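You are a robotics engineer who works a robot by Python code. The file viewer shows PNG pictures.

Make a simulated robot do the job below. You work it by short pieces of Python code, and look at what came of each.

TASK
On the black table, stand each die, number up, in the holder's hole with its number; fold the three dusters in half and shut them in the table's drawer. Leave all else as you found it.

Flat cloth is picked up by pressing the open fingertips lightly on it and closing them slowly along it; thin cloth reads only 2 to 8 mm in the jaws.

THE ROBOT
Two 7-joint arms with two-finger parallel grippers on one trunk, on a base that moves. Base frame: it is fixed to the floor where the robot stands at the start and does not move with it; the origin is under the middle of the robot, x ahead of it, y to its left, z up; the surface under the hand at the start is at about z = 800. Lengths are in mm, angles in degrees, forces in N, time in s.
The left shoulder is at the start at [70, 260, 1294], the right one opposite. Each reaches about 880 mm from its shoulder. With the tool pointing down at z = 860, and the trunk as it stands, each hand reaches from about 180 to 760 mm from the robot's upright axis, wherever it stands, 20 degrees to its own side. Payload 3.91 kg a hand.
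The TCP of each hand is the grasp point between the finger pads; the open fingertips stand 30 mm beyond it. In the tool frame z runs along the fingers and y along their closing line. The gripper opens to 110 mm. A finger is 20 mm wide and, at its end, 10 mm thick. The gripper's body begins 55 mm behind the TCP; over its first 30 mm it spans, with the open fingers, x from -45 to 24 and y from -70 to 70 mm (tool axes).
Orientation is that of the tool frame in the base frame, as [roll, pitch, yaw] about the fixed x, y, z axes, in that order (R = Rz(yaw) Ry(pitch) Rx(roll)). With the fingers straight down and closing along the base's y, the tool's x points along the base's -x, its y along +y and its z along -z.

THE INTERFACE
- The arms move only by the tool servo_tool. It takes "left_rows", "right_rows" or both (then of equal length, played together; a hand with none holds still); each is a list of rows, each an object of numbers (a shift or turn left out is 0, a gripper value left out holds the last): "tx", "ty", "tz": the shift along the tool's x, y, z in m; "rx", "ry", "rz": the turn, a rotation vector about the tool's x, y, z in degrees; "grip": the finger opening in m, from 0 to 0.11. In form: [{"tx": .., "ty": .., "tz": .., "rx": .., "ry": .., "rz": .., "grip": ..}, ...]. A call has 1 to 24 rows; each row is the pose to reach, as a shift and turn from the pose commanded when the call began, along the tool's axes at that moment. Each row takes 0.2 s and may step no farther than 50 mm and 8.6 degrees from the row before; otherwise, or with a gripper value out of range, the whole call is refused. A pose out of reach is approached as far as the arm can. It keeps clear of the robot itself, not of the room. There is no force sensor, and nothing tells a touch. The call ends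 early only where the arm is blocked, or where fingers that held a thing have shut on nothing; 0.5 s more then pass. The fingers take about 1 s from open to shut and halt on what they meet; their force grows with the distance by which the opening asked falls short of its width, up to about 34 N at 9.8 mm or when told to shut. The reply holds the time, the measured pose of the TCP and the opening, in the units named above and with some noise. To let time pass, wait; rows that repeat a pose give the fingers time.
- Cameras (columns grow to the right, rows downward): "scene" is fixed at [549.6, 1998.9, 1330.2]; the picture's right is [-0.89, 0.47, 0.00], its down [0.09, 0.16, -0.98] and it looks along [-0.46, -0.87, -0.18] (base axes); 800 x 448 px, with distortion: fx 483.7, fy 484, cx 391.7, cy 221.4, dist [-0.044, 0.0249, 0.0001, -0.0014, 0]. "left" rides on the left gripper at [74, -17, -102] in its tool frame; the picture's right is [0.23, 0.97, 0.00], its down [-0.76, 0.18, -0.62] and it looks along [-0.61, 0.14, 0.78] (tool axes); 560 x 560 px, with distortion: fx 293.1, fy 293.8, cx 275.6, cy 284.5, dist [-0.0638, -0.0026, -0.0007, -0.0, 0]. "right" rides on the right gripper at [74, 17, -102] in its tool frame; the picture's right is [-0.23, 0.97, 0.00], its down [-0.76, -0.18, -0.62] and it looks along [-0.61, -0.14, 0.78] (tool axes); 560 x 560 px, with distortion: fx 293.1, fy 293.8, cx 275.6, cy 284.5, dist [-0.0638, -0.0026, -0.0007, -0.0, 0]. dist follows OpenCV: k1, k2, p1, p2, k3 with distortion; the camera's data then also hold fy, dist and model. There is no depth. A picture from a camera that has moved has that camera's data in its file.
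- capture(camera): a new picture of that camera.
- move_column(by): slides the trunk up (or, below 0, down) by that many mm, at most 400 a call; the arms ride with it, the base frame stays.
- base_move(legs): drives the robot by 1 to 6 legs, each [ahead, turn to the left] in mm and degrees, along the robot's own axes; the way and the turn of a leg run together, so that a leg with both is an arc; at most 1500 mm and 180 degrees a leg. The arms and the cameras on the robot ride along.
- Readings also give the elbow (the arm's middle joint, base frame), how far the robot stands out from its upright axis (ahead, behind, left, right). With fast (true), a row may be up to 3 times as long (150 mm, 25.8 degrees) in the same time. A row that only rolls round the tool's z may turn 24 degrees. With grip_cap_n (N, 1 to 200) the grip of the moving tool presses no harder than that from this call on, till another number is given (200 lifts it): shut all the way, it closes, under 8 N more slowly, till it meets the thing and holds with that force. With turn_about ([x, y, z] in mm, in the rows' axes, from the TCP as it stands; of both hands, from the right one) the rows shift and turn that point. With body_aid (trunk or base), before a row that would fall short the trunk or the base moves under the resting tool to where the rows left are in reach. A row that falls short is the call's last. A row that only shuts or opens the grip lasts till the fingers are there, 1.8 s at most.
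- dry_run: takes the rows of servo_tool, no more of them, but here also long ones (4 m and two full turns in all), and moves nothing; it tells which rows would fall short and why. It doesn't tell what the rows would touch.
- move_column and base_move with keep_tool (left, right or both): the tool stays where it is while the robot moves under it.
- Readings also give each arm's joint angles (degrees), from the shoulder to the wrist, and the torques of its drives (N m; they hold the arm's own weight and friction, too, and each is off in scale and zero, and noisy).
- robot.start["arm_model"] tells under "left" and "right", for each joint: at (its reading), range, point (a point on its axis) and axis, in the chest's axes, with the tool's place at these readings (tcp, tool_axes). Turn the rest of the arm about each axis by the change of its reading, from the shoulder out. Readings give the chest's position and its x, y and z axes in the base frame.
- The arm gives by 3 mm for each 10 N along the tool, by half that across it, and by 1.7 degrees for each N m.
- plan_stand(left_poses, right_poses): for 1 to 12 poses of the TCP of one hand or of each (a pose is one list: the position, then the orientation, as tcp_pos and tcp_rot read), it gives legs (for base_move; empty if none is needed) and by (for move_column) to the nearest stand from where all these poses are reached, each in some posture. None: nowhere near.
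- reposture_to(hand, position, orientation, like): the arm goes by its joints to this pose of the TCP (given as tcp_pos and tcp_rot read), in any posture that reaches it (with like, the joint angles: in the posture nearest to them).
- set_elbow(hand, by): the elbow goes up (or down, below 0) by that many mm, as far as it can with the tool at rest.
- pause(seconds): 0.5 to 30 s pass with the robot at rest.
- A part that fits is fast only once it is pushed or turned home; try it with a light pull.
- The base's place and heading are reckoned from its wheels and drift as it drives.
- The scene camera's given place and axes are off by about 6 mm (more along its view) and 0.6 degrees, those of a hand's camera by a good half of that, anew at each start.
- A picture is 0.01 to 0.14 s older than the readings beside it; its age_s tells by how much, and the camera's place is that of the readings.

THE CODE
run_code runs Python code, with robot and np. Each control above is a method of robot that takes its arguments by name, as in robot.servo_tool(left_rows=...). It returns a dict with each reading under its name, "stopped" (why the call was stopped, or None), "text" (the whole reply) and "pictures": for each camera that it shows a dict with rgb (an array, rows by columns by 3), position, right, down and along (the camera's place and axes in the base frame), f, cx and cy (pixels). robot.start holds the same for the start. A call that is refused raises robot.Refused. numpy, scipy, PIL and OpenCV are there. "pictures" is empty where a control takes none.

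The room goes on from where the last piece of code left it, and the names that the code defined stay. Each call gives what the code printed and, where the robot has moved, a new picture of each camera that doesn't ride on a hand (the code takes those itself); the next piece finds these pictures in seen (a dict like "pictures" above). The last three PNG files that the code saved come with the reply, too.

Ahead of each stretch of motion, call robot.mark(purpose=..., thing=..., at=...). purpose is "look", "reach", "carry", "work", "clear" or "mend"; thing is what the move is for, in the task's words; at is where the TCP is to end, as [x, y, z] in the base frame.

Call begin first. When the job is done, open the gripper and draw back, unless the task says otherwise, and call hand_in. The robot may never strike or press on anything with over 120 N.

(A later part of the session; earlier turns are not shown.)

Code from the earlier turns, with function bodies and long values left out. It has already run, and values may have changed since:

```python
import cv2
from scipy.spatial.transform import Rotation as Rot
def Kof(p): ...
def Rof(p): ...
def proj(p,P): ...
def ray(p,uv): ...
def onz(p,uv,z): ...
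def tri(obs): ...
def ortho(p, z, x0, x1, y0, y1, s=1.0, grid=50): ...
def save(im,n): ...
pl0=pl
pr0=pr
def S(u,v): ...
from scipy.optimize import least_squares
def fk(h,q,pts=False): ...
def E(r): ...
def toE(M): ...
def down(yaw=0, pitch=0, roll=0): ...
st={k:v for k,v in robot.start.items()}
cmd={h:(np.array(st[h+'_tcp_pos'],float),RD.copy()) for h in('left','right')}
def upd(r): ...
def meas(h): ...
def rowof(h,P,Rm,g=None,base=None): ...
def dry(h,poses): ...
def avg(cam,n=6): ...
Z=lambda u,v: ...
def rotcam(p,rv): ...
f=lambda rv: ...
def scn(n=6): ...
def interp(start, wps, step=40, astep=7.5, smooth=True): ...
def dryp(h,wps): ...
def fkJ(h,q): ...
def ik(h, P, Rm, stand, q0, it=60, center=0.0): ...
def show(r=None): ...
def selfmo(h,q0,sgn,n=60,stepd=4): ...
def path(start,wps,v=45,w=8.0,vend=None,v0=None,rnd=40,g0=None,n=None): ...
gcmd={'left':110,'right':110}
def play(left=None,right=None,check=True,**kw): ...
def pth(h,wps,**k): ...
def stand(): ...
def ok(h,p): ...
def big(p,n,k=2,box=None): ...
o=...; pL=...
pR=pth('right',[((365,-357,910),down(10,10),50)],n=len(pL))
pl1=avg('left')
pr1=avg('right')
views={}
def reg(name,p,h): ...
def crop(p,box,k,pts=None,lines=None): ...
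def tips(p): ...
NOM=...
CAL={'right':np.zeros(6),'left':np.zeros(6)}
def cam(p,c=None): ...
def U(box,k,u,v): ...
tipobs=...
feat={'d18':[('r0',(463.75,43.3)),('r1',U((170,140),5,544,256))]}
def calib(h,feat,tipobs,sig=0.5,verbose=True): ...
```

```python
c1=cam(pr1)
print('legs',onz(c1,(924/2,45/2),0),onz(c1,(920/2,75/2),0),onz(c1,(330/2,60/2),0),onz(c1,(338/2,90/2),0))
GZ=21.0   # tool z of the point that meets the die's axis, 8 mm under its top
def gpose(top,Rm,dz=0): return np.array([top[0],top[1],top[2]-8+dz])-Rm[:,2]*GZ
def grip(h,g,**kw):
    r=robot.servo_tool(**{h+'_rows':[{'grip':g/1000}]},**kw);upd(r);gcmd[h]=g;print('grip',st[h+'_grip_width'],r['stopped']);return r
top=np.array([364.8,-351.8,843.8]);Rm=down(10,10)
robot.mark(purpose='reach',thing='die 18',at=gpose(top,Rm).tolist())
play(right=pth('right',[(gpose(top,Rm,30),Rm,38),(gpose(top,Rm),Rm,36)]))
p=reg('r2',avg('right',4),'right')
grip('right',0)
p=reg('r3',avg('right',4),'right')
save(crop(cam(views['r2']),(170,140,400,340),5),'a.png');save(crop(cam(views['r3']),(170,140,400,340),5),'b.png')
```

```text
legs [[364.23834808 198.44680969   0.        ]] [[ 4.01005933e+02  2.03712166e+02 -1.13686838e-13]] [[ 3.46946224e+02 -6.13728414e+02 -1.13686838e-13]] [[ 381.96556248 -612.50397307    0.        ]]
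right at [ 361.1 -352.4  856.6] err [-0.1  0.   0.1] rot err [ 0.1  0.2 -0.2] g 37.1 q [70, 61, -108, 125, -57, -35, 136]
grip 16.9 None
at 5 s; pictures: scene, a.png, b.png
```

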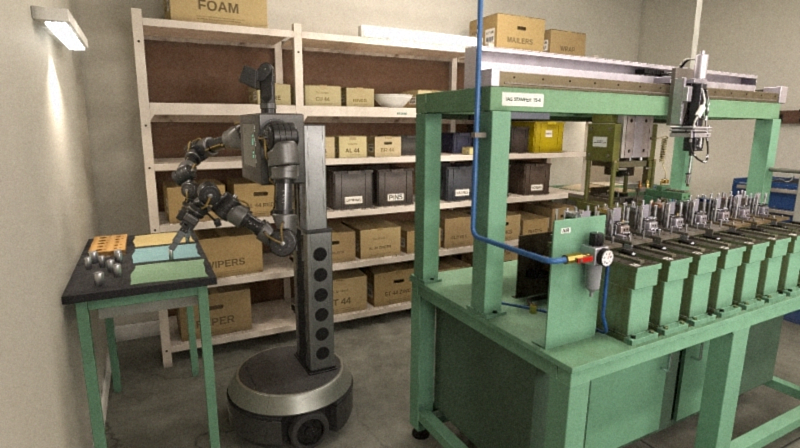

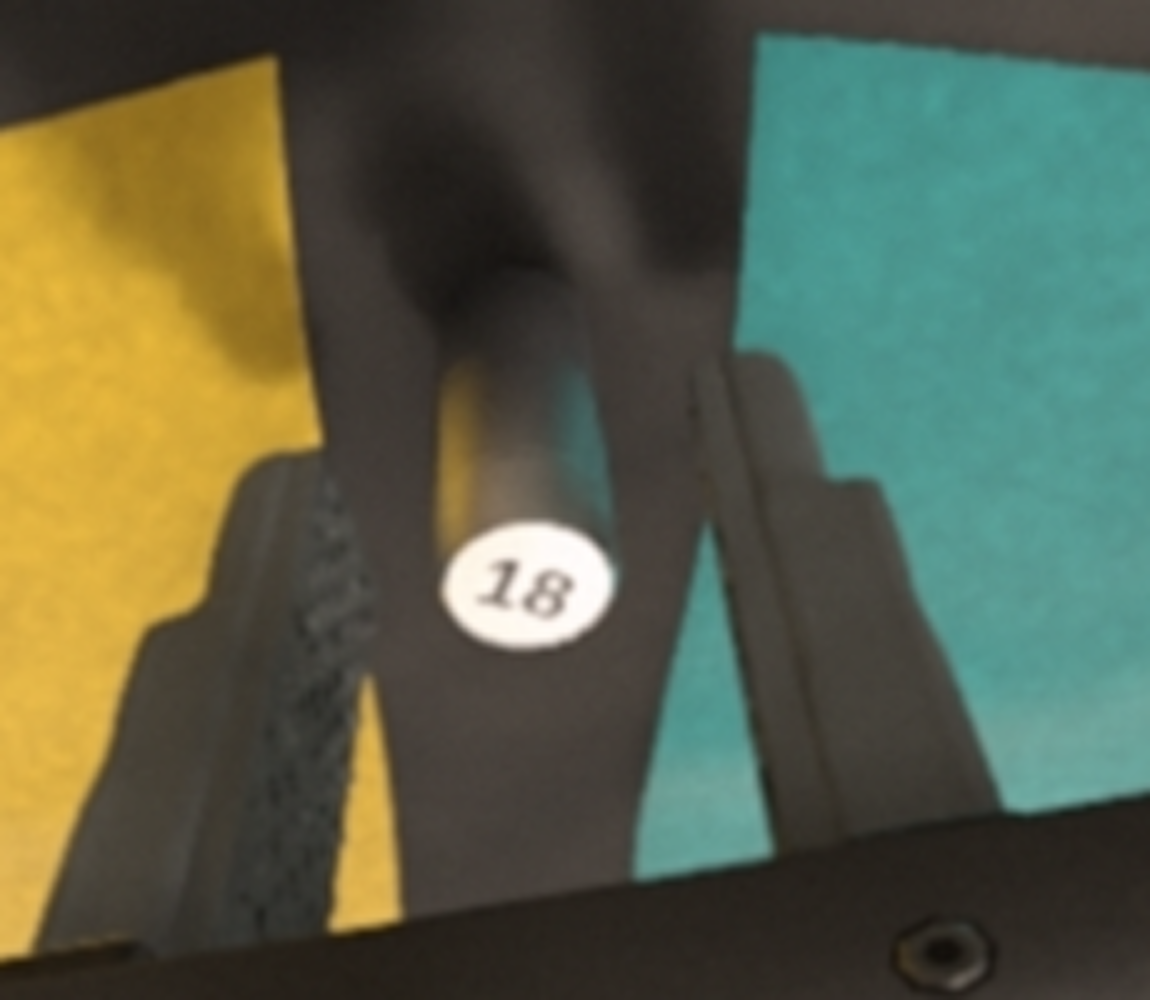

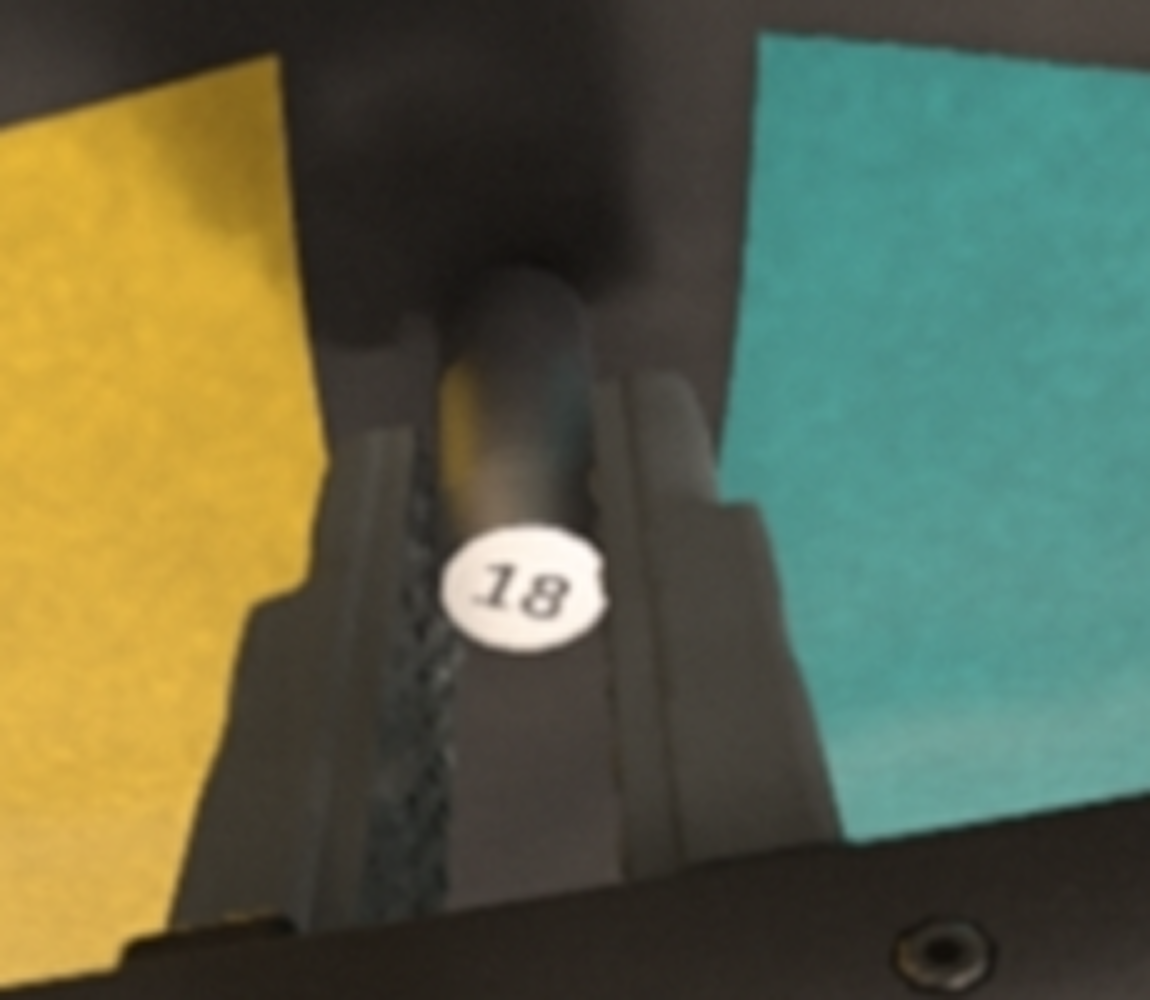

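```python
def subpix(p,uv,w=4):
    g=cv2.cvtColor(p['rgb'],cv2.COLOR_RGB2GRAY).astype(np.float32)
    return tuple(cv2.cornerSubPix(g,np.array([[uv]],np.float32),(w,w),(-1,-1),(3,50,0.01))[0,0].astype(float))
feat['d18'].append(('r2',U((170,140),5,528,584)))
feat['yNL']=[('r1',subpix(pr1,(237.75,108.3))),('r2',subpix(views['r2'],U((170,140),5,277,54)))]
feat['bNR']=[('r1',subpix(pr1,(315.8,104.8))),('r2',subpix(views['r2'],U((170,140),5,758,33)))]
F=calib('right',feat,tipobs);print(F)
robot.mark(purpose='carry',thing='die 18',at=[361,-352,945])
play(right=pth('right',[(cmd['right'][0]+[0,0,40],down(10,10)),(np.array([385,-400,950]),down(-5,10))],vend=14))
before={h:meas(h) for h in('left','right')}
robot.mark(purpose='carry',thing='die 18',at=[587,-229,950])
r=robot.base_move(legs=[[90,20]]);upd(r);print(r['text'])
for h in cmd: cmd[h]=meas(h)
p=reg('r4',avg('right',4),'right');big(p,'r.png')
save(ortho(cam(p),844,450,850,-550,150,1.7,50),'a.png')
```

```text
cal [ 2.07  1.12 -6.5  -0.12 -0.03  0.12  9.44  0.44] sd [1.02 0.83 1.15 0.23 0.32 0.2 ]
res [ 0.3 -0.8  0.2  0.1 -0.7  0.4  0.  -0.  -0.4  0.5  0.6  0.  -0.1 -0.3
  0.1  0.   0.1 -0.  -0.2 -0.  -0.  -0.   0.   0.  -0.   0.   0.  -0. ]
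{'d18': array([ 364.7185101 , -351.73323275,  843.86690348]), 'yNL': array([ 330.26434839, -373.98516947,  798.69623996]), 'bNR': array([ 330.81954348, -324.5565094 ,  801.1566775 ])}
right at [ 385.2 -399.5  950.5] err [0.2 0.5 0.5] rot err [-0.1 -0.2 -0.2] g 16.9 q [84, 68, -103, 130, -73, -23, 155]
clock: 8.0
left_tcp_pos: [426.5, 372.4, 950.2]
left_tcp_rot: [179.7, 36.1, -170.1]
left_grip_width: 110.2
left_joint angles: [-0.7, 9.1, -16.7, 135.9, 20.6, -97.3, -9.8]
left_joint torques: [8.11, 0.7, 1.72, 5.33, -0.18, 0.53, 0.0]
left_elbow: [72.0, 340.0, 918.0]
right_tcp_pos: [587.1, -228.7, 950.2]
right_tcp_rot: [180.0, 10.1, -165.1]
right_grip_width: 16.9
right_joint angles: [84.4, 67.8, -103.0, 130.1, -72.9, -22.5, 154.8]
right_joint torques: [13.21, 1.99, 7.29, 1.27, 0.4, 0.01, -0.13]
right_elbow: [519.0, -466.0, 1270.0]
trunk travel left (down, up): [-804.0, 136.0]
robot x, y, heading: [86.4, 14.8, 19.8]
stands out: [480.0, 280.0, 380.0, 670.0]
chest position: [88.5, 14.8, 1293.5]
chest axes: [[0.9397, 0.342, 0.0005], [-0.342, 0.9397, 0.0005], [-0.0003, -0.0006, 1.0]]
at 8 s; pictures: scene, r.png, a.png
```

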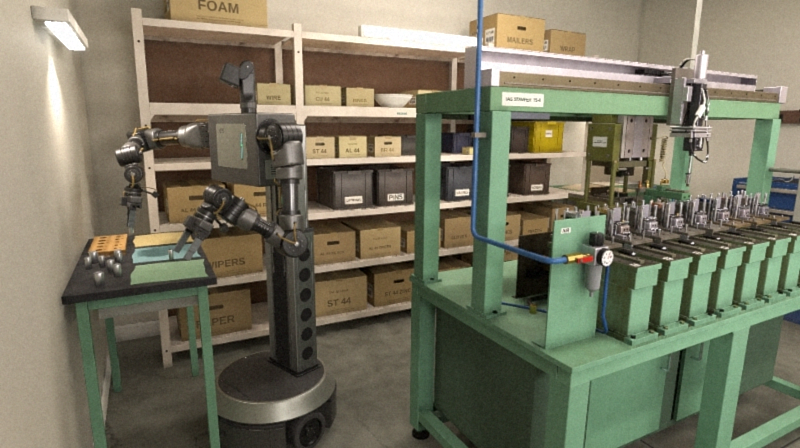

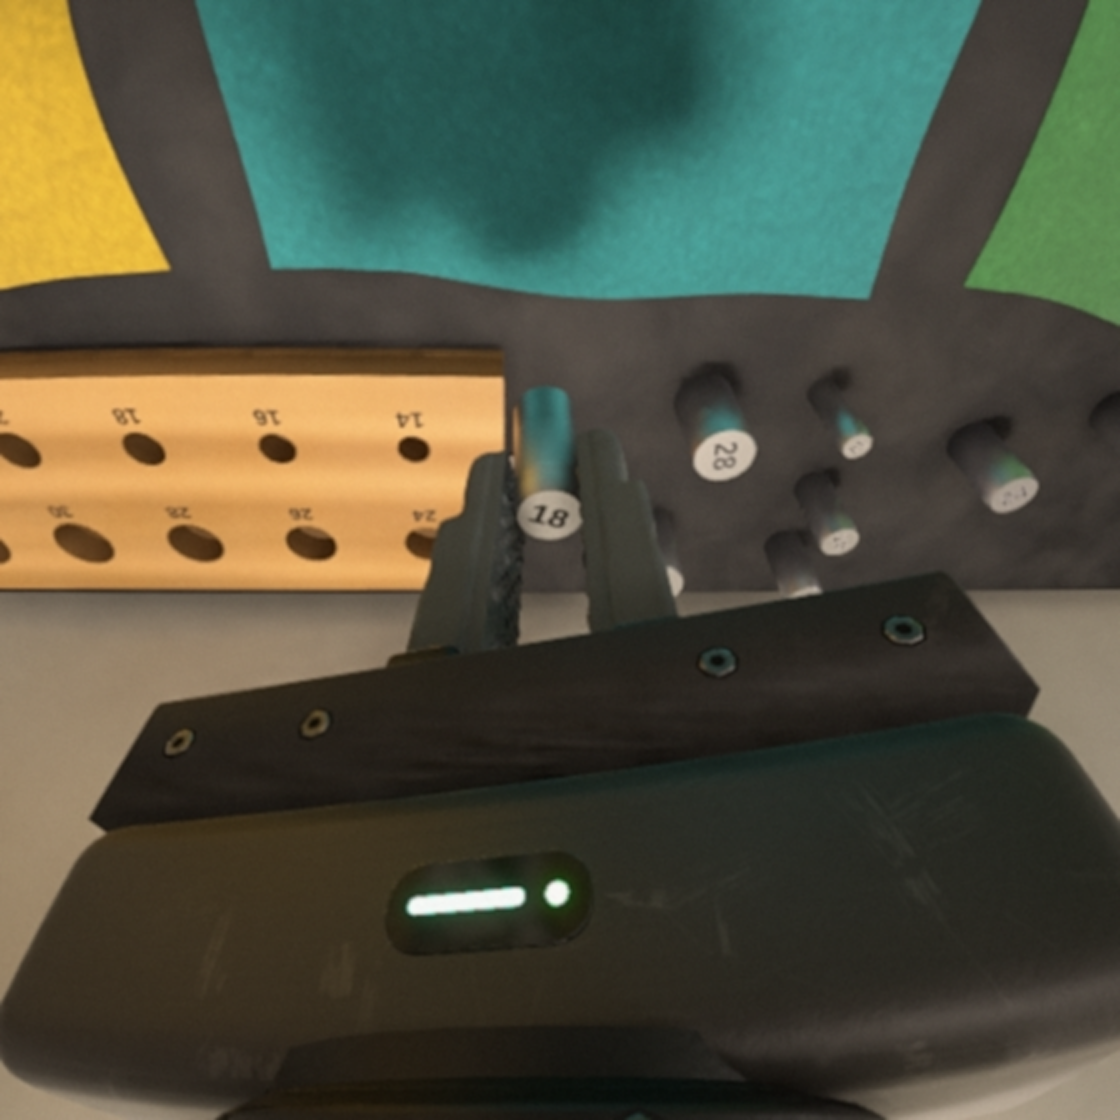

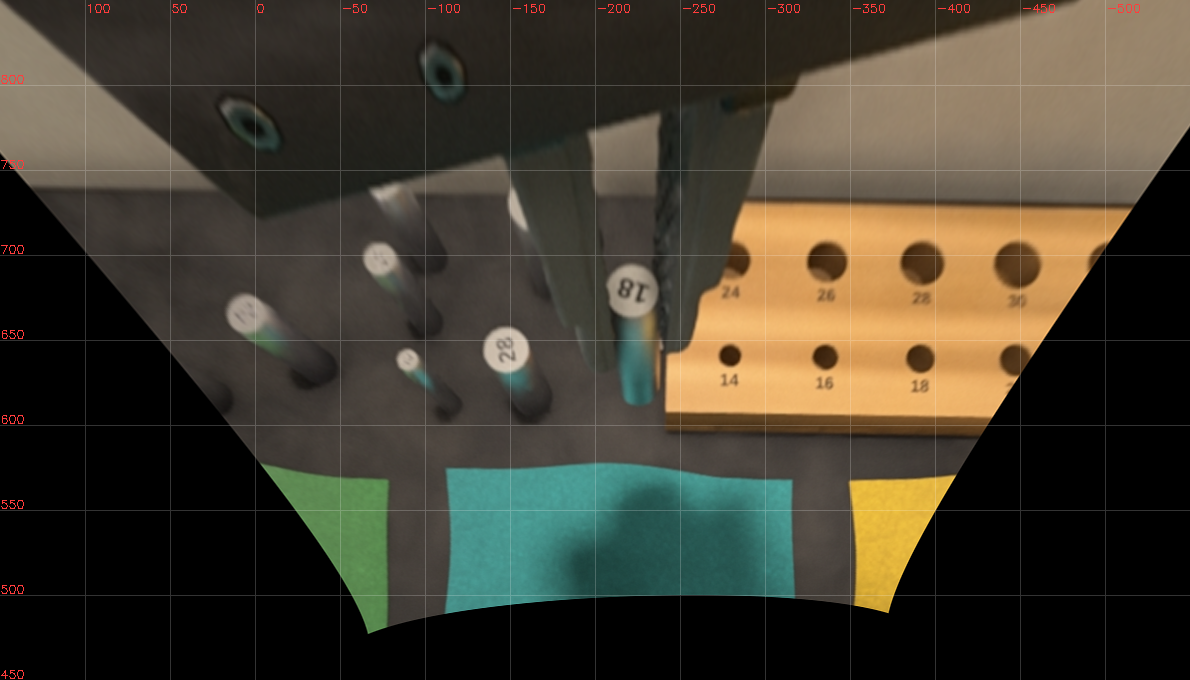

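```python
c4=cam(views['r4'])
print('front bottom',onz(c4,(502/2,350/2),800),'top',[onz(c4,(503/2,376/2),z) for z in(818,822,826)])
h18=onz(c4,(143/2,448/2),822)[0];print(h18)
def inhand(p,uv,ztop):
    c=cam(p);t,Rm=p['tcp'];return Rm.T@(onz(c,uv,ztop)[0]-t)
held=inhand(views['r3'],U((170,140),5,526,588),843.87);print(held)
DH=44.0
def ppose(xy,zbot,Rm): return np.array([xy[0],xy[1],zbot+DH])-Rm@held
Rm=down(0,10)
robot.mark(purpose='carry',thing='die 18',at=ppose(h18,850,Rm).tolist())
play(right=pth('right',[(ppose(h18,850,Rm),Rm)]))
p=reg('r5',avg('right',6),'right');big(p,'r.png')
save(ortho(cam(p),822,590,800,-590,-220,3.4,50),'a.png')
save(ortho(c4,822,590,800,-590,-220,3.4,50),'b.png')
```

```text
front bottom [[ 620.55084737 -242.53198984  800.        ]] top [array([[ 622.88341201, -241.88366859,  818.        ]]), array([[ 620.56700237, -241.76227412,  822.        ]]), array([[ 618.25059274, -241.64087966,  826.        ]])]
[ 655.21131916 -408.38108489  822.        ]
[-1.88927775 -0.24068717 13.17366997]
right at [ 651.  -408.4  906.5] err [-0.1 -0.3 -0.1] rot err [-0.1  0.  -0.1] g 16.9 q [75, 84, -101, 102, -57, -13, 126]
at 10 s; pictures: scene, r.png, a.png, b.png
```

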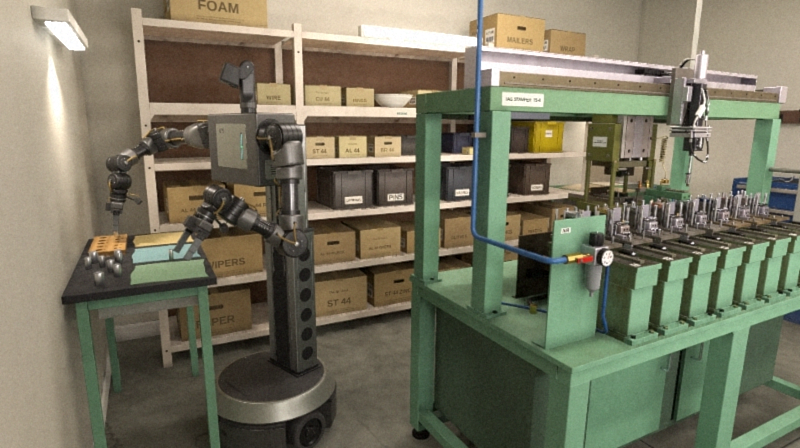

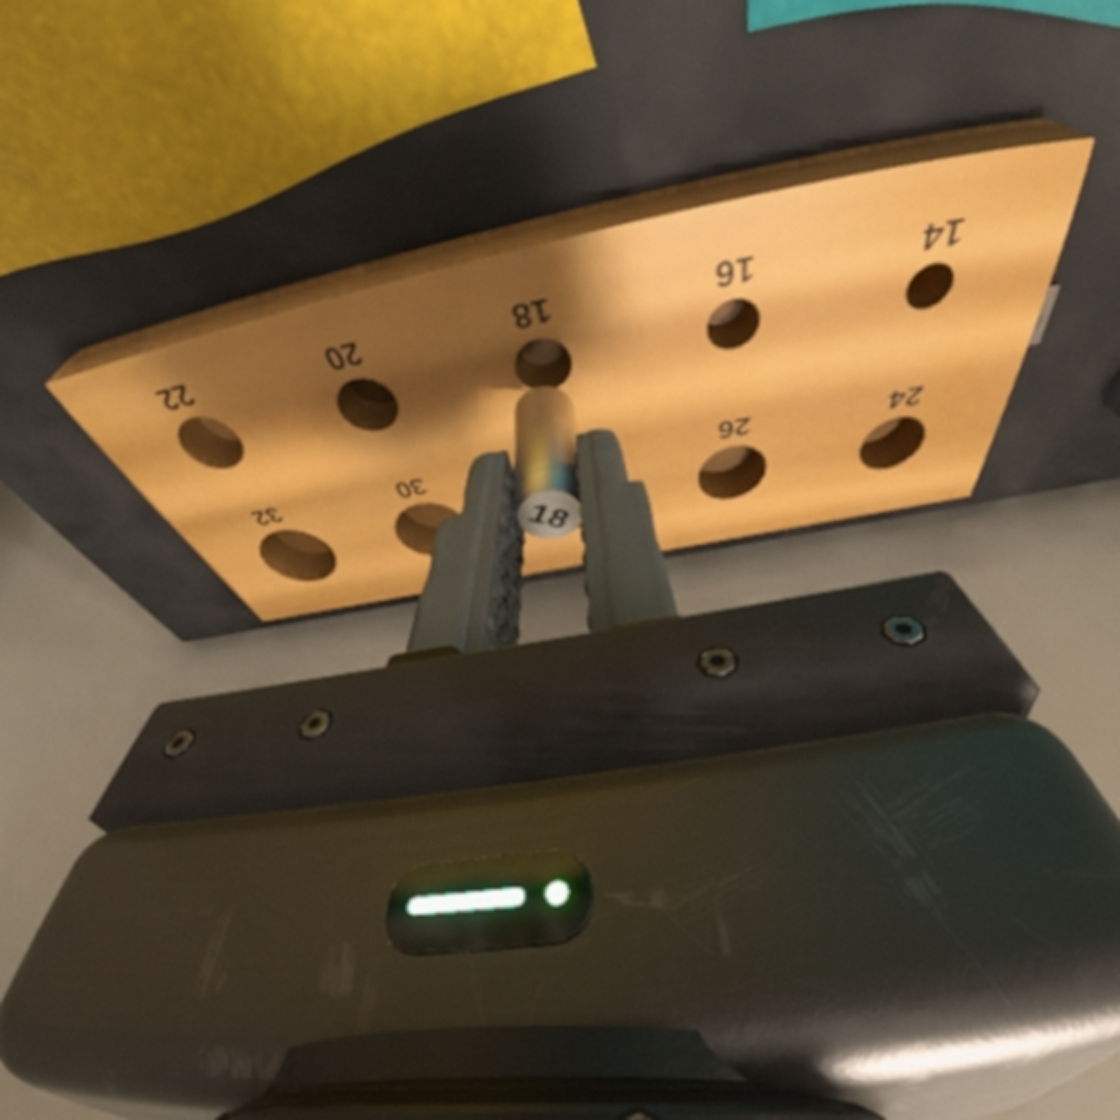

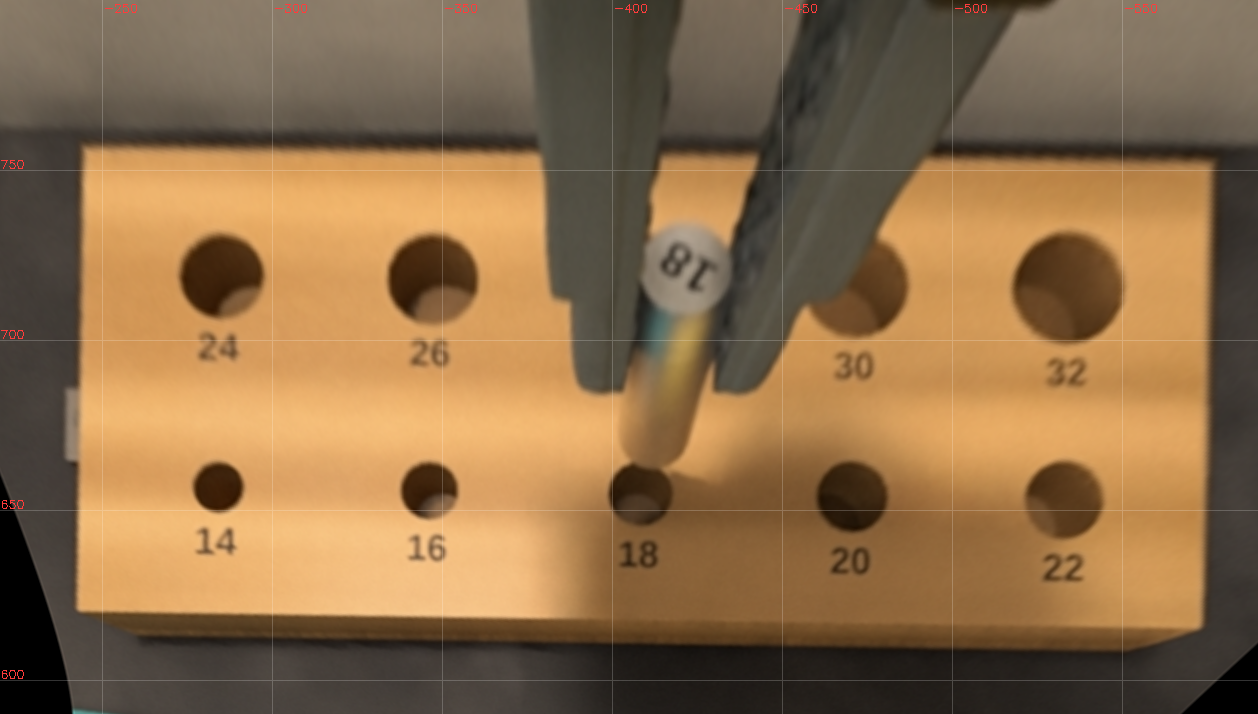

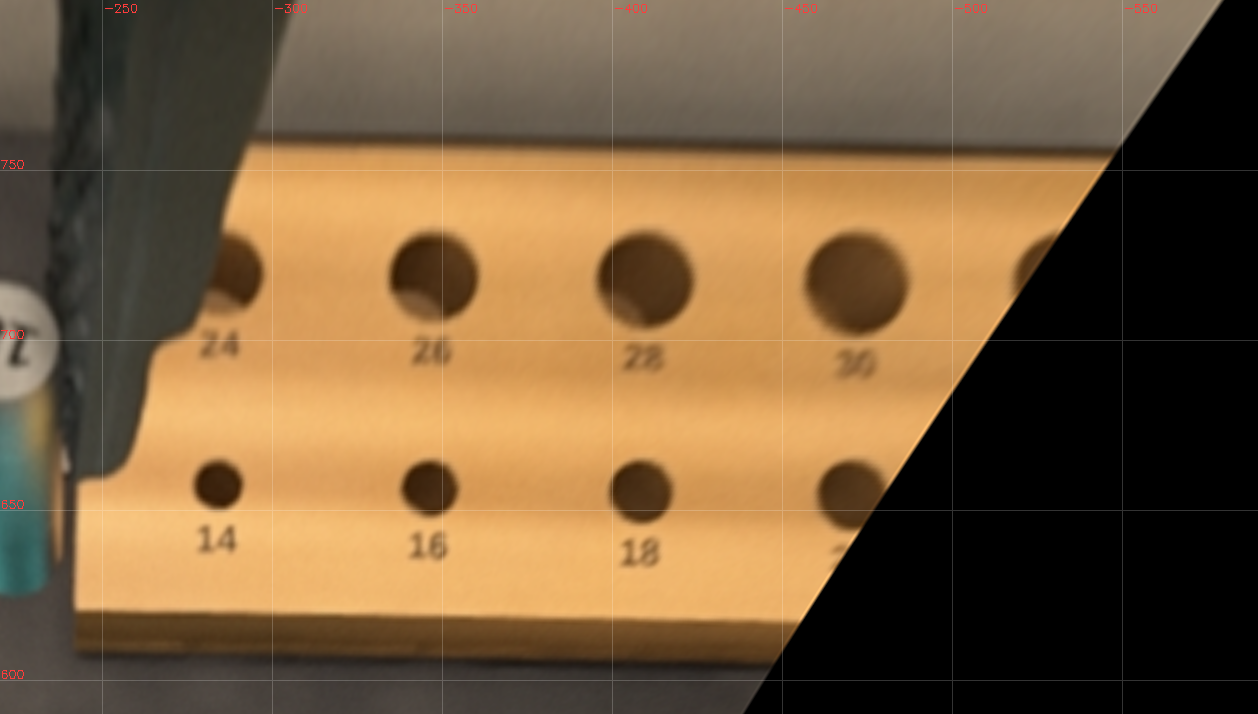

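```python
from scipy.ndimage import map_coordinates,gaussian_filter1d
def circ(c,xy,z,r,sign=1,win=2.5,angs=None,chan=None,fixr=False,it=3):
    """fit a circle on plane z; sign=+1: brighter outside"""
    g=c['rgb'].astype(np.float32);g=g.mean(2) if chan is None else g[...,chan]
    A=np.radians(np.arange(0,360,5) if angs is None else angs);xy=np.array(xy[:2],float)
    for k in range(it):
        rs=np.arange(r-win,r+win,0.1)
        P=np.stack([xy[0]+np.outer(np.cos(A),rs),xy[1]+np.outer(np.sin(A),rs),np.full((len(A),len(rs)),z)],-1)
        uv=proj(c,P.reshape(-1,3));v=map_coordinates(g,[uv[:,1],uv[:,0]],order=3,mode='nearest').reshape(len(A),-1)
        d=gaussian_filter1d(v,3,axis=1,order=1,mode='nearest')*sign
        i=d.argmax(1);w=d.max(1);good=(w>0.35*np.median(w))&(i>1)&(i<len(rs)-2)
        Q=P[np.arange(len(A)),i][good,:2]
        f=lambda x:np.linalg.norm(Q-x[:2],axis=1)-(r if fixr else x[2])
        so=least_squares(f,[xy[0],xy[1],r],loss='cauchy',f_scale=0.25);xy=so.x[:2]
        if not fixr: r=so.x[2]
        win=max(1.5,win*0.6)
    return xy,r,float(np.median(np.abs(so.fun))),int(good.sum())
H0={n:np.array([657-1*i,-284-62.1*i]) for i,n in enumerate((14,16,18,20,22))}
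H0.update({n:np.array([719-0.9*i,-285-62.1*i]) for i,n in enumerate((24,26,28,30,32))})
def addholes(v,ns,z=822):
    c=cam(views[v])
    for n in ns:
        xy,r,e,k=circ(c,H0[n],z,n/2+.3);print(v,n,xy.round(2),round(2*r,2),round(e,2),k)
        feat.setdefault('h%d'%n,[]);feat['h%d'%n]=[o for o in feat['h%d'%n] if o[0]!=v]+[(v,tuple(proj(c,[*xy,z])[0]))]
addholes('r4',(14,16,18,26,28,30));addholes('r5',(14,16,18,20,22,24,26,32))
feat['bFR']=[('r4',subpix(views['r4'],(135.3,134))),('r5',subpix(views['r5'],(374,16)))]
feat['yFL']=[('r4',subpix(views['r4'],(86,134.5))),('r5',subpix(views['r5'],(298.5,33.3)))]
F=calib('right',{k:v for k,v in feat.items() if len(v)>1},tipobs,sig=0.3)
for k,v in F.items(): print(k,v.round(2))
```

```text
r4 14 [ 657.41 -284.12] 14.02 0.09 72
r4 16 [ 656.42 -346.31] 16.13 0.09 72
r4 18 [ 655.41 -408.43] 18.3 0.1 72
r4 26 [ 718.55 -347.45] 26.03 0.1 72
r4 28 [ 717.59 -409.61] 28.11 0.1 72
r4 30 [ 716.67 -471.79] 30.11 0.1 72
r5 14 [ 656.81 -284.12] 14.45 0.01 72
r5 16 [ 655.76 -346.2 ] 16.61 0.0 72
r5 18 [ 654.79 -408.26] 18.57 0.1 72
r5 20 [ 654.05 -470.5 ] 20.57 0.05 72
r5 22 [ 653.02 -532.8 ] 22.73 0.1 72
r5 24 [ 718.78 -285.17] 24.37 0.05 72
r5 26 [ 717.87 -347.25] 26.42 0.1 72
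r5 32 [ 715.39 -534.06] 32.43 0.1 72
cal [ 1.44  1.15 -6.13 -0.14  0.1   0.21  9.38  0.28] sd [0.63 0.42 0.97 0.11 0.23 0.09]
res [ 0.4 -0.7  0.4  0.2 -1.   0.4 -0.1  0.2 -0.6  0.7  0.5 -0.2 -0.  -0.6
 -0.2 -0.2  0.3  0.4 -0.1 -0.1  0.   0.  -0.  -0.  -0.1  0.   0.1 -0.
 -0.  -0.1  0.   0.1 -0.1 -0.2  0.1  0.1 -0.1 -0.2  0.1  0.1 -0.  -0.1
  0.   0.1 -0.1 -0.3  0.1  0.2  0.2  0.3 -0.1 -0.2]
d18 [ 365.07 -351.68  843.46]
yNL [ 330.22 -373.78  799.07]
bNR [ 330.84 -324.59  801.58]
h14 [ 657.29 -284.11  821.58]
h16 [ 656.12 -346.2   821.62]
h18 [ 655.04 -408.25  821.61]
h26 [ 718.11 -347.39  821.58]
bFR [ 585.11 -333.9   798.23]
yFL [ 584.32 -375.21  798.3 ]
at 10 s; pictures: none, as the robot has not moved
```

```python
ZH=821.6;ZT=843.5;DH=44.3
c5=cam(views['r5'])
Hs={n:circ(c5,H0[n],ZH,n/2+.3)[0] for n in(14,16,18,20,22,24,26,32)}
idx=lambda n:(((n-14)//2)%5,((n-14)//2)//5)
A=np.array([[1,*idx(n)] for n in Hs]);co=np.linalg.lstsq(A,np.array(list(Hs.values())),rcond=None)[0];print(co,(A@co-np.array(list(Hs.values()))).round(2))
HOLE={n:np.array([1,*idx(n)])@co for n in range(14,33,2)}
p3=views['r3'];c3=cam(p3)
xy,r,e,k=circ(c3,(365,-352),ZT,8.3,sign=-1);print(xy,r,e,k)
held=p3['tcp'][1].T@(np.array([*xy,ZT])-p3['tcp'][0]);print(held)
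# the same in the hover picture, to see that the die has not slipped
t,Rm5=views['r5']['tcp'];tp=t+Rm5@held;print(tp,circ(c5,tp,tp[2],8.3,sign=-1))
Rm=down(0,10)
robot.mark(purpose='carry',thing='die 18',at=ppose(HOLE[18],804,Rm).tolist())
play(right=pth('right',[(ppose(HOLE[18],ZH+2.5,Rm),Rm)],vend=5))
p=reg('r6',avg('right',6),'right');c=cam(p)
def ring(P,r,n=48): 
    a=np.linspace(0,2*np.pi,n);return np.c_[P[0]+r*np.cos(a),P[1]+r*np.sin(a),np.full(n,P[2])]
t,Rm6=p['tcp'];tp=t+Rm6@held;print('die top',tp,'hole',HOLE[18])
save(np.hstack([crop(c,(240,175,310,280),9),crop(c,(240,175,310,280),9,lines=[ring(tp,8.3),ring(tp-[0,0,DH],9),ring([*HOLE[18],ZH],9.3)])]),'a.png')
for n in(16,20,26,30): print(n,circ(c,HOLE[n],ZH,n/2+.3),HOLE[n])
```

```text
[[ 657.13000156 -284.06166989]
 [  -1.01134782  -62.14127302]
 [  62.0109665    -1.26192178]] [[-0.14  0.06]
 [ 0.03  0.01]
 [ 0.09 -0.09]
 [-0.06 -0.03]
 [ 0.08  0.05]
 [ 0.04  0.04]
 [ 0.07 -0.07]
 [-0.11  0.03]]
[ 365.67419636 -352.03141263] 8.261242642663772 0.05023074466654709 72
[-2.38982248 -0.40179379 13.64023892]
[ 655.72124296 -408.83384066  893.48268634] (array([ 655.57670226, -408.80093638]), np.float64(8.064576283533533), 0.10060139774951615, 54)
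right at [ 651.  -407.4  880.9] err [ 0.6  0.5 -0.5] rot err [-0.1  0.  -0.1] g 16.9 q [72, 82, -102, 100, -52, -13, 125]
die top [ 655.72124296 -407.83384066  867.88268634] hole [ 655.10730592 -408.34421592]
16 (array([ 656.26462902, -346.11425229]), np.float64(8.293524982766108), 0.0038236428040114845, 72) [ 656.11865374 -346.2029429 ]
20 (array([ 654.1833999 , -470.42968961]), np.float64(10.37211373254782), 0.014538773273216954, 72) [ 654.09595811 -470.48548893]
26 (array([ 718.23948181, -347.30060516]), np.float64(13.193718692140823), 0.09805384321002553, 72) [ 718.12962024 -347.46486468]
30 (array([ 716.38425643, -471.5338683 ]), np.float64(15.321114877015656), 0.09215465350066587, 38) [ 716.1069246  -471.74741071]
at 11 s; pictures: scene, a.png
```

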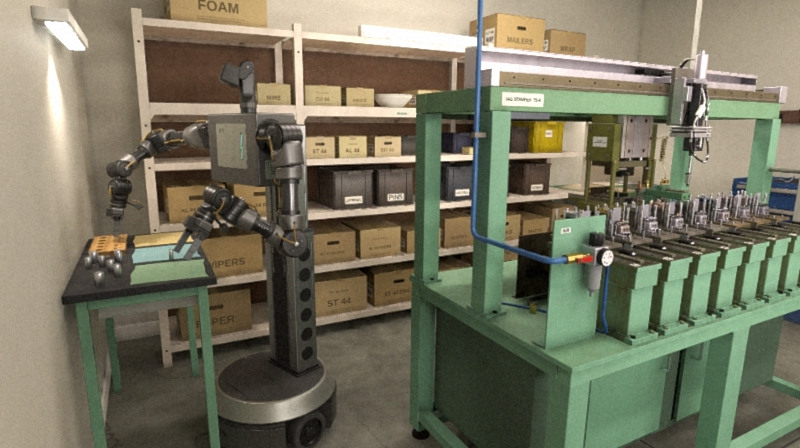

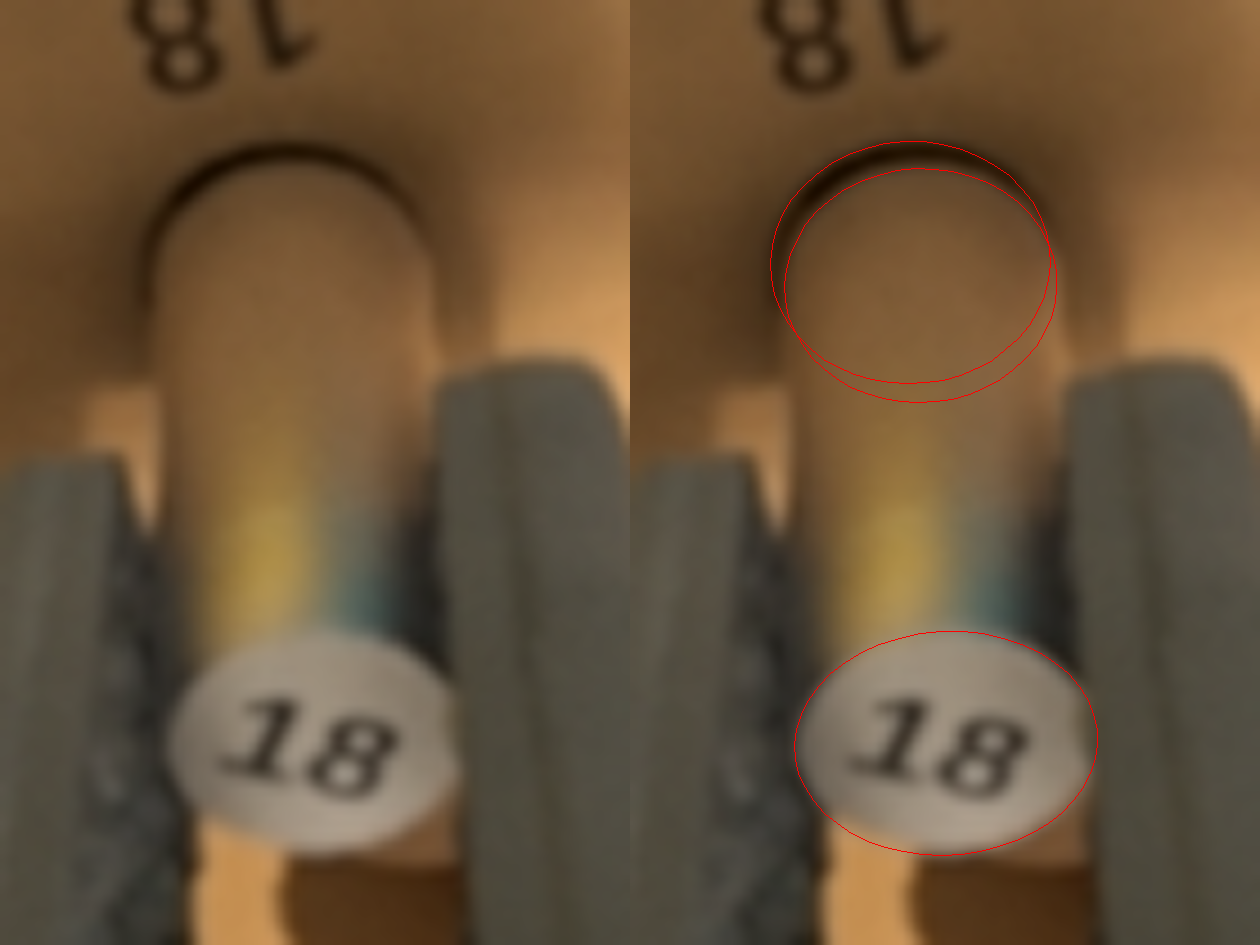

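```python
def rel(h,ds,g=None): return [(cmd[h][0]+np.array(d,float),cmd[h][1],g) for d in ds]
print(st['right_joint torques'])
play(right=rel('right',[(-0.5,-0.4,-0.5),(-0.5,-0.4,-3.5),(-0.5,-0.4,-7.5)]))
print(st['right_joint torques'])
p=reg('tmp',avg('right',4),'right');c=cam(p);t,Rm6=p['tcp'];tp=t+Rm6@held;print('die top',tp,'hole',HOLE[18])
save(np.hstack([crop(c,(240,175,310,280),9),crop(c,(240,175,310,280),9,lines=[ring(tp,8.3),ring([*HOLE[18],ZH],9.3)])]),'a.png')
```

```text
[9.81, 6.49, 7.72, 0.37, 0.5, 0.18, -0.12]
right at [ 650.7 -408.   874. ] err [0.8 0.3 0.1] rot err [-0.1  0.  -0.1] g 16.9 q [71, 82, -103, 99, -51, -13, 124]
[10.1, 6.86, 7.89, 0.48, 0.49, 0.09, -0.06]
die top [ 655.42124296 -408.43384066  860.98268634] hole [ 655.10730592 -408.34421592]
at 12 s; pictures: scene, a.png
```

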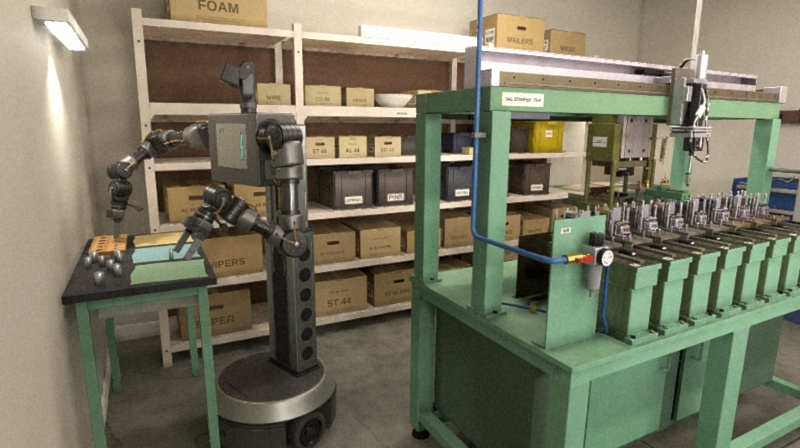

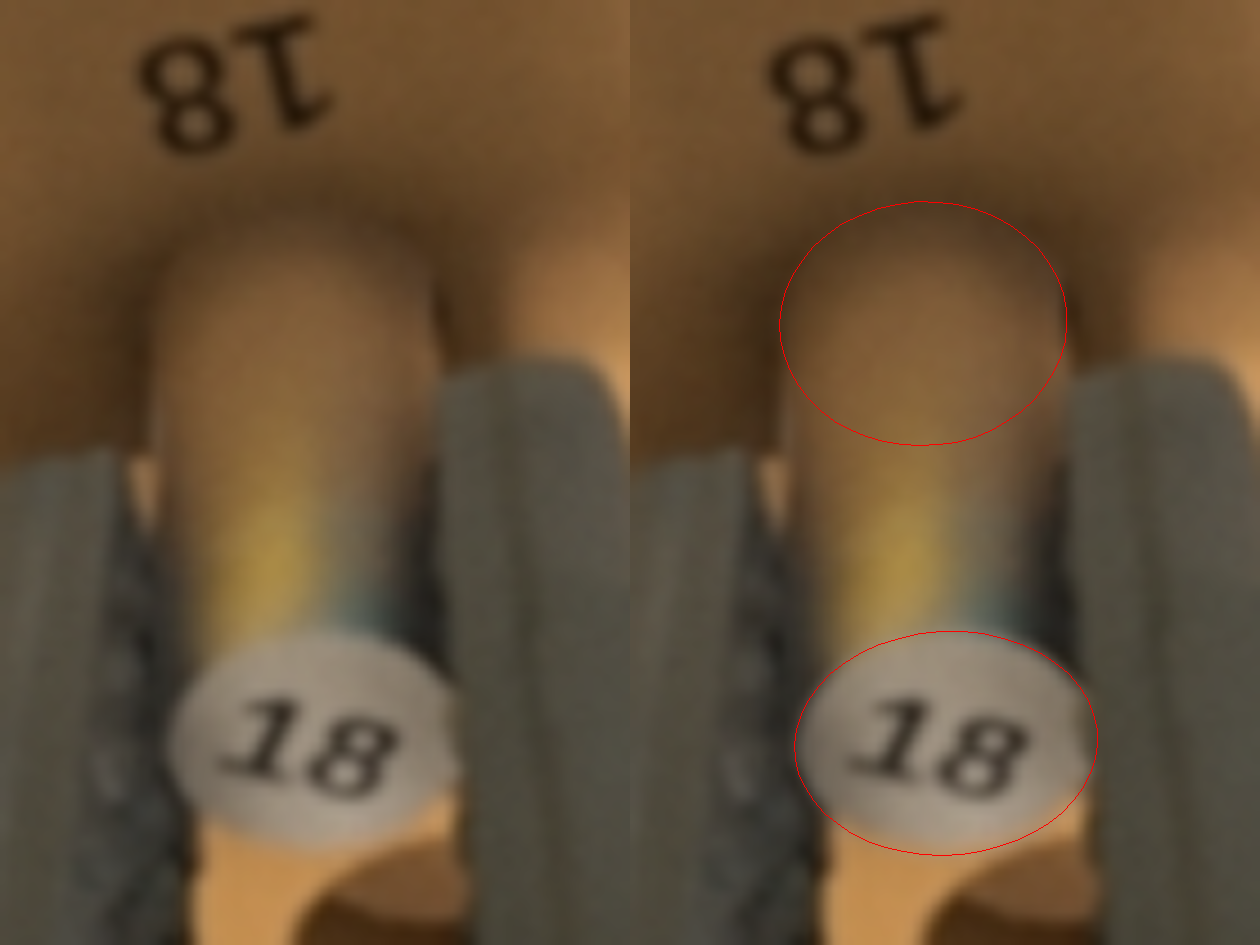

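```python
def force(h,tau0,tau1=None):
    tau1=st[h+'_joint torques'] if tau1 is None else tau1
    _,_,_,J=fkJ(h,st[h+'_joint angles']);Jv=J[:3]*180/np.pi/1000
    Fc=-np.linalg.lstsq(Jv.T,np.array(tau1)-np.array(tau0),rcond=None)[0]
    return (np.array(st['chest axes']).T@Fc).round(1)
t0=st['right_joint torques']
play(right=rel('right',[(0,0,-6),(0,0,-11),(0,0,-14)]))
print('F',force('right',t0),'die top',meas('right')[0]+meas('right')[1]@held)
robot.mark(purpose='clear',thing='die 18',at=(cmd['right'][0]+[0,0,45]).tolist())
grip('right',34)
p=reg('r7',avg('right',4),'right');c=cam(p)
for z in(846,847,848): print(z,circ(c,HOLE[18],z,8.3,sign=-1),HOLE[18])
big(p,'r.png')
c4=cam(views['r4'])
save(ortho(c4,843.5,580,790,-200,100,4,50),'a.png')
```

```text
right at [ 650.3 -407.9  862.5] err [0.4 0.4 2.6] rot err [-0.2 -0.3 -0.1] g 16.9 q [73, 80, -108, 98, -47, -13, 124]
F [-0.8 -1.5  7.3] die top [ 655.08915823 -408.35776402  849.50834025]
grip 33.8 None
846 (array([ 658.18561285, -408.82853402]), np.float64(8.446988004217655), 0.10913632934450312, 71) [ 655.10730592 -408.34421592]
847 (array([ 657.26454957, -408.65489253]), np.float64(8.366345781026856), 0.10420489602044114, 71) [ 655.10730592 -408.34421592]
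848 (array([ 656.34300357, -408.47403196]), np.float64(8.287050745679052), 0.10074268173707779, 71) [ 655.10730592 -408.34421592]
at 13 s; pictures: scene, r.png, a.png
```

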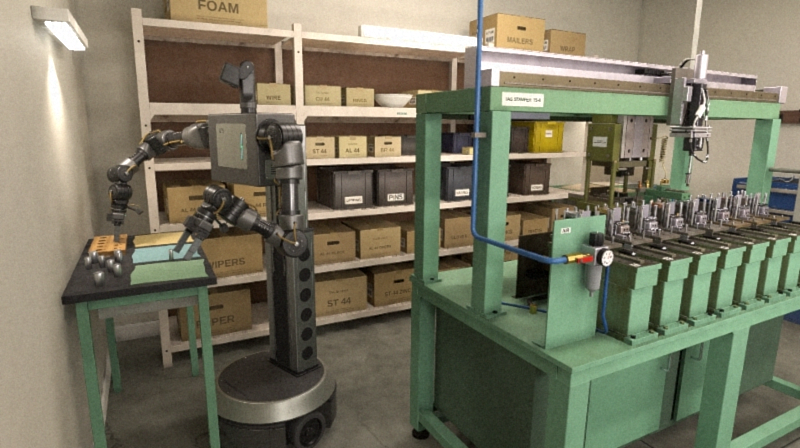

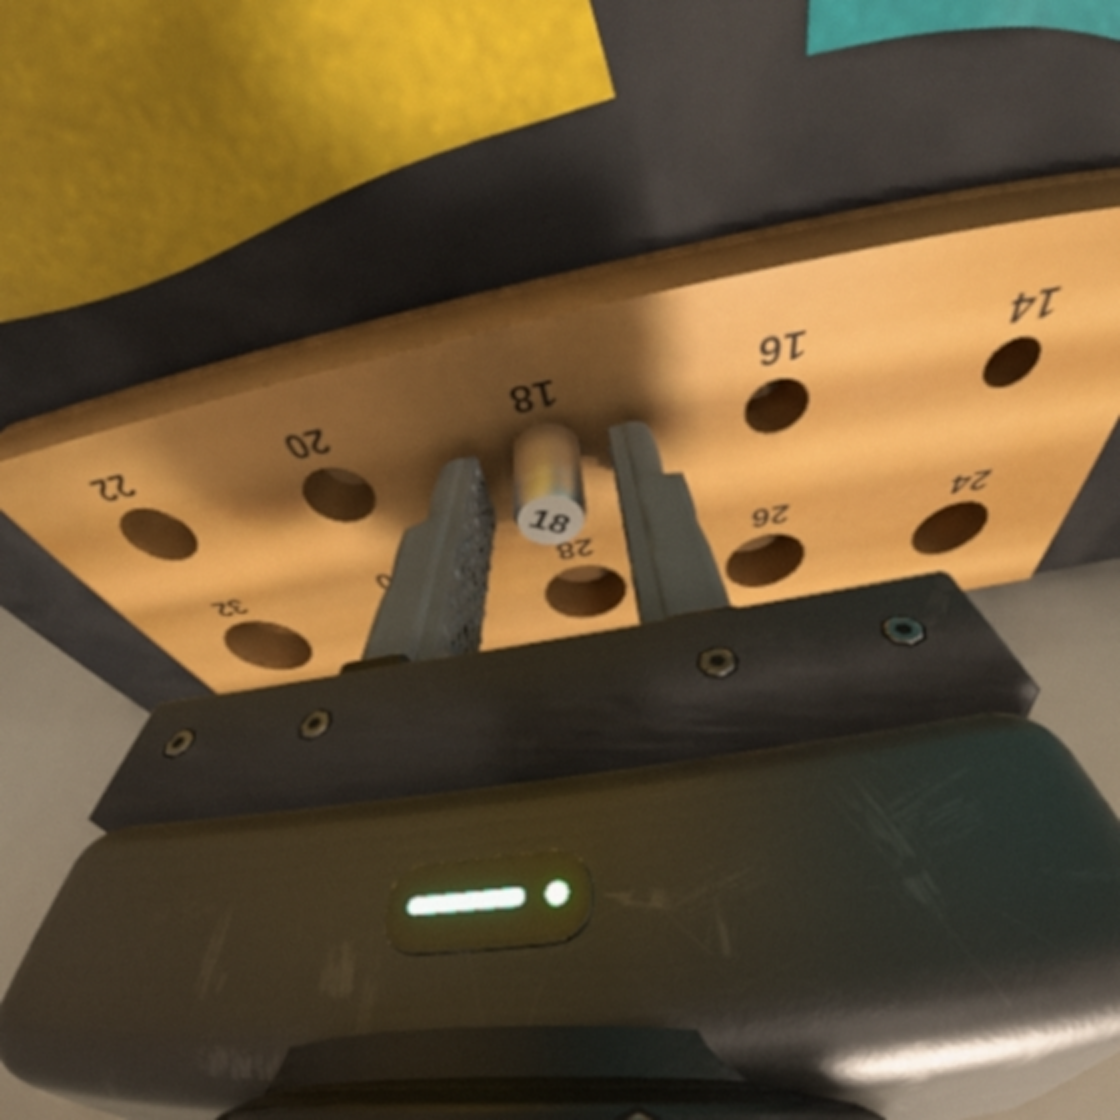

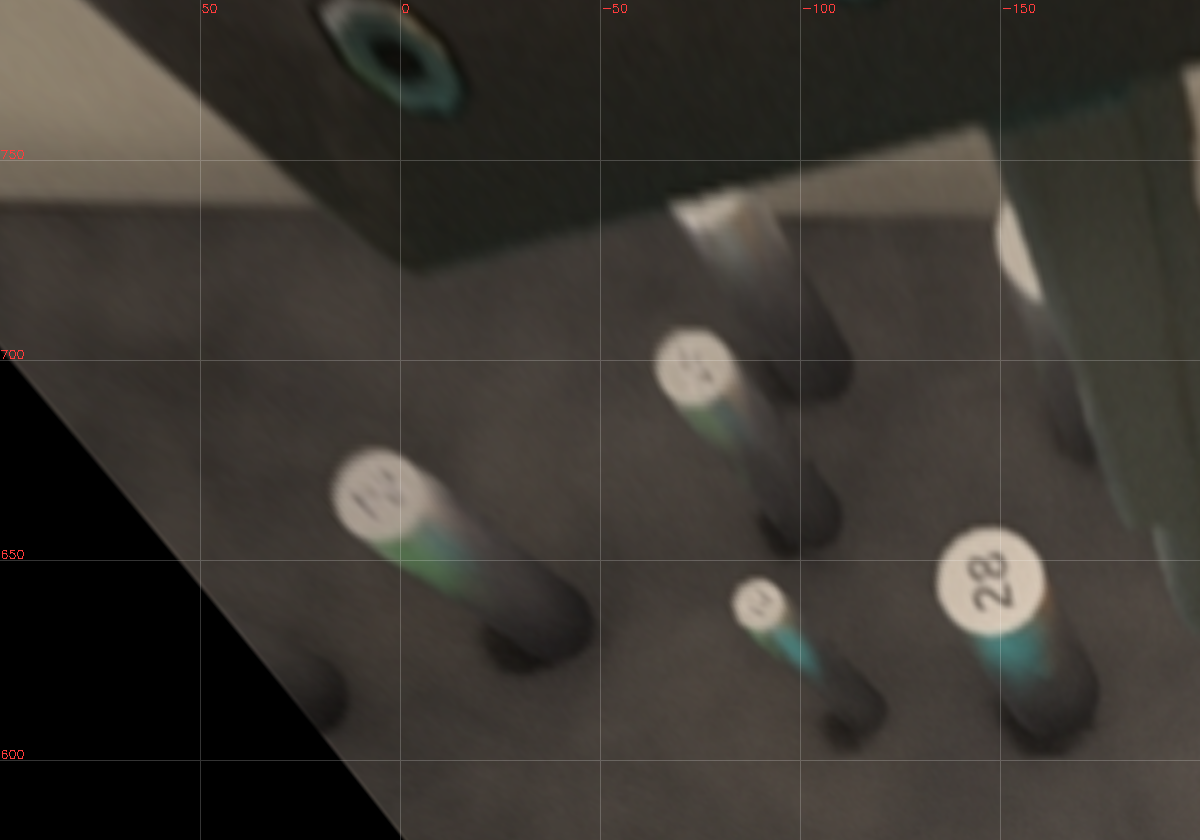

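```python
p,Rm_=meas('right');print(p-cmd['right'][0])
cmd['right']=(cmd['right'][0]+np.array([0.5,0.3,0]),cmd['right'][1])
ZS=849.4
xy,r,e,k=circ(c4,(644,-148),ZT,13,sign=-1);print(xy,r)
Rm=down(5,10);top=np.array([*xy,ZT])
robot.mark(purpose='reach',thing='die 28',at=gpose(top,Rm).tolist())
play(right=pth('right',[(cmd['right'][0]+[0,0,55],cmd['right'][1],34),(gpose(top,Rm,55),Rm,46),(gpose(top,Rm,35),Rm,46)],vend=12))
p=reg('r8',avg('right',6),'right');c=cam(p);big(p,'r.png')
save(ortho(c,843.5,580,790,-230,70,4,50),'a.png')
```

```text
[0.91481242 0.34242212 0.38197528]
[ 644.65405593 -147.53386528] 13.399821448246817
right at [ 640.6 -147.7  891. ] err [-0.4  0.2 -0.2] rot err [-0.1  0.2 -0.2] g 45.7 q [78, 50, -104, 112, -69, -25, 164]
at 15 s; pictures: scene, r.png, a.png
```

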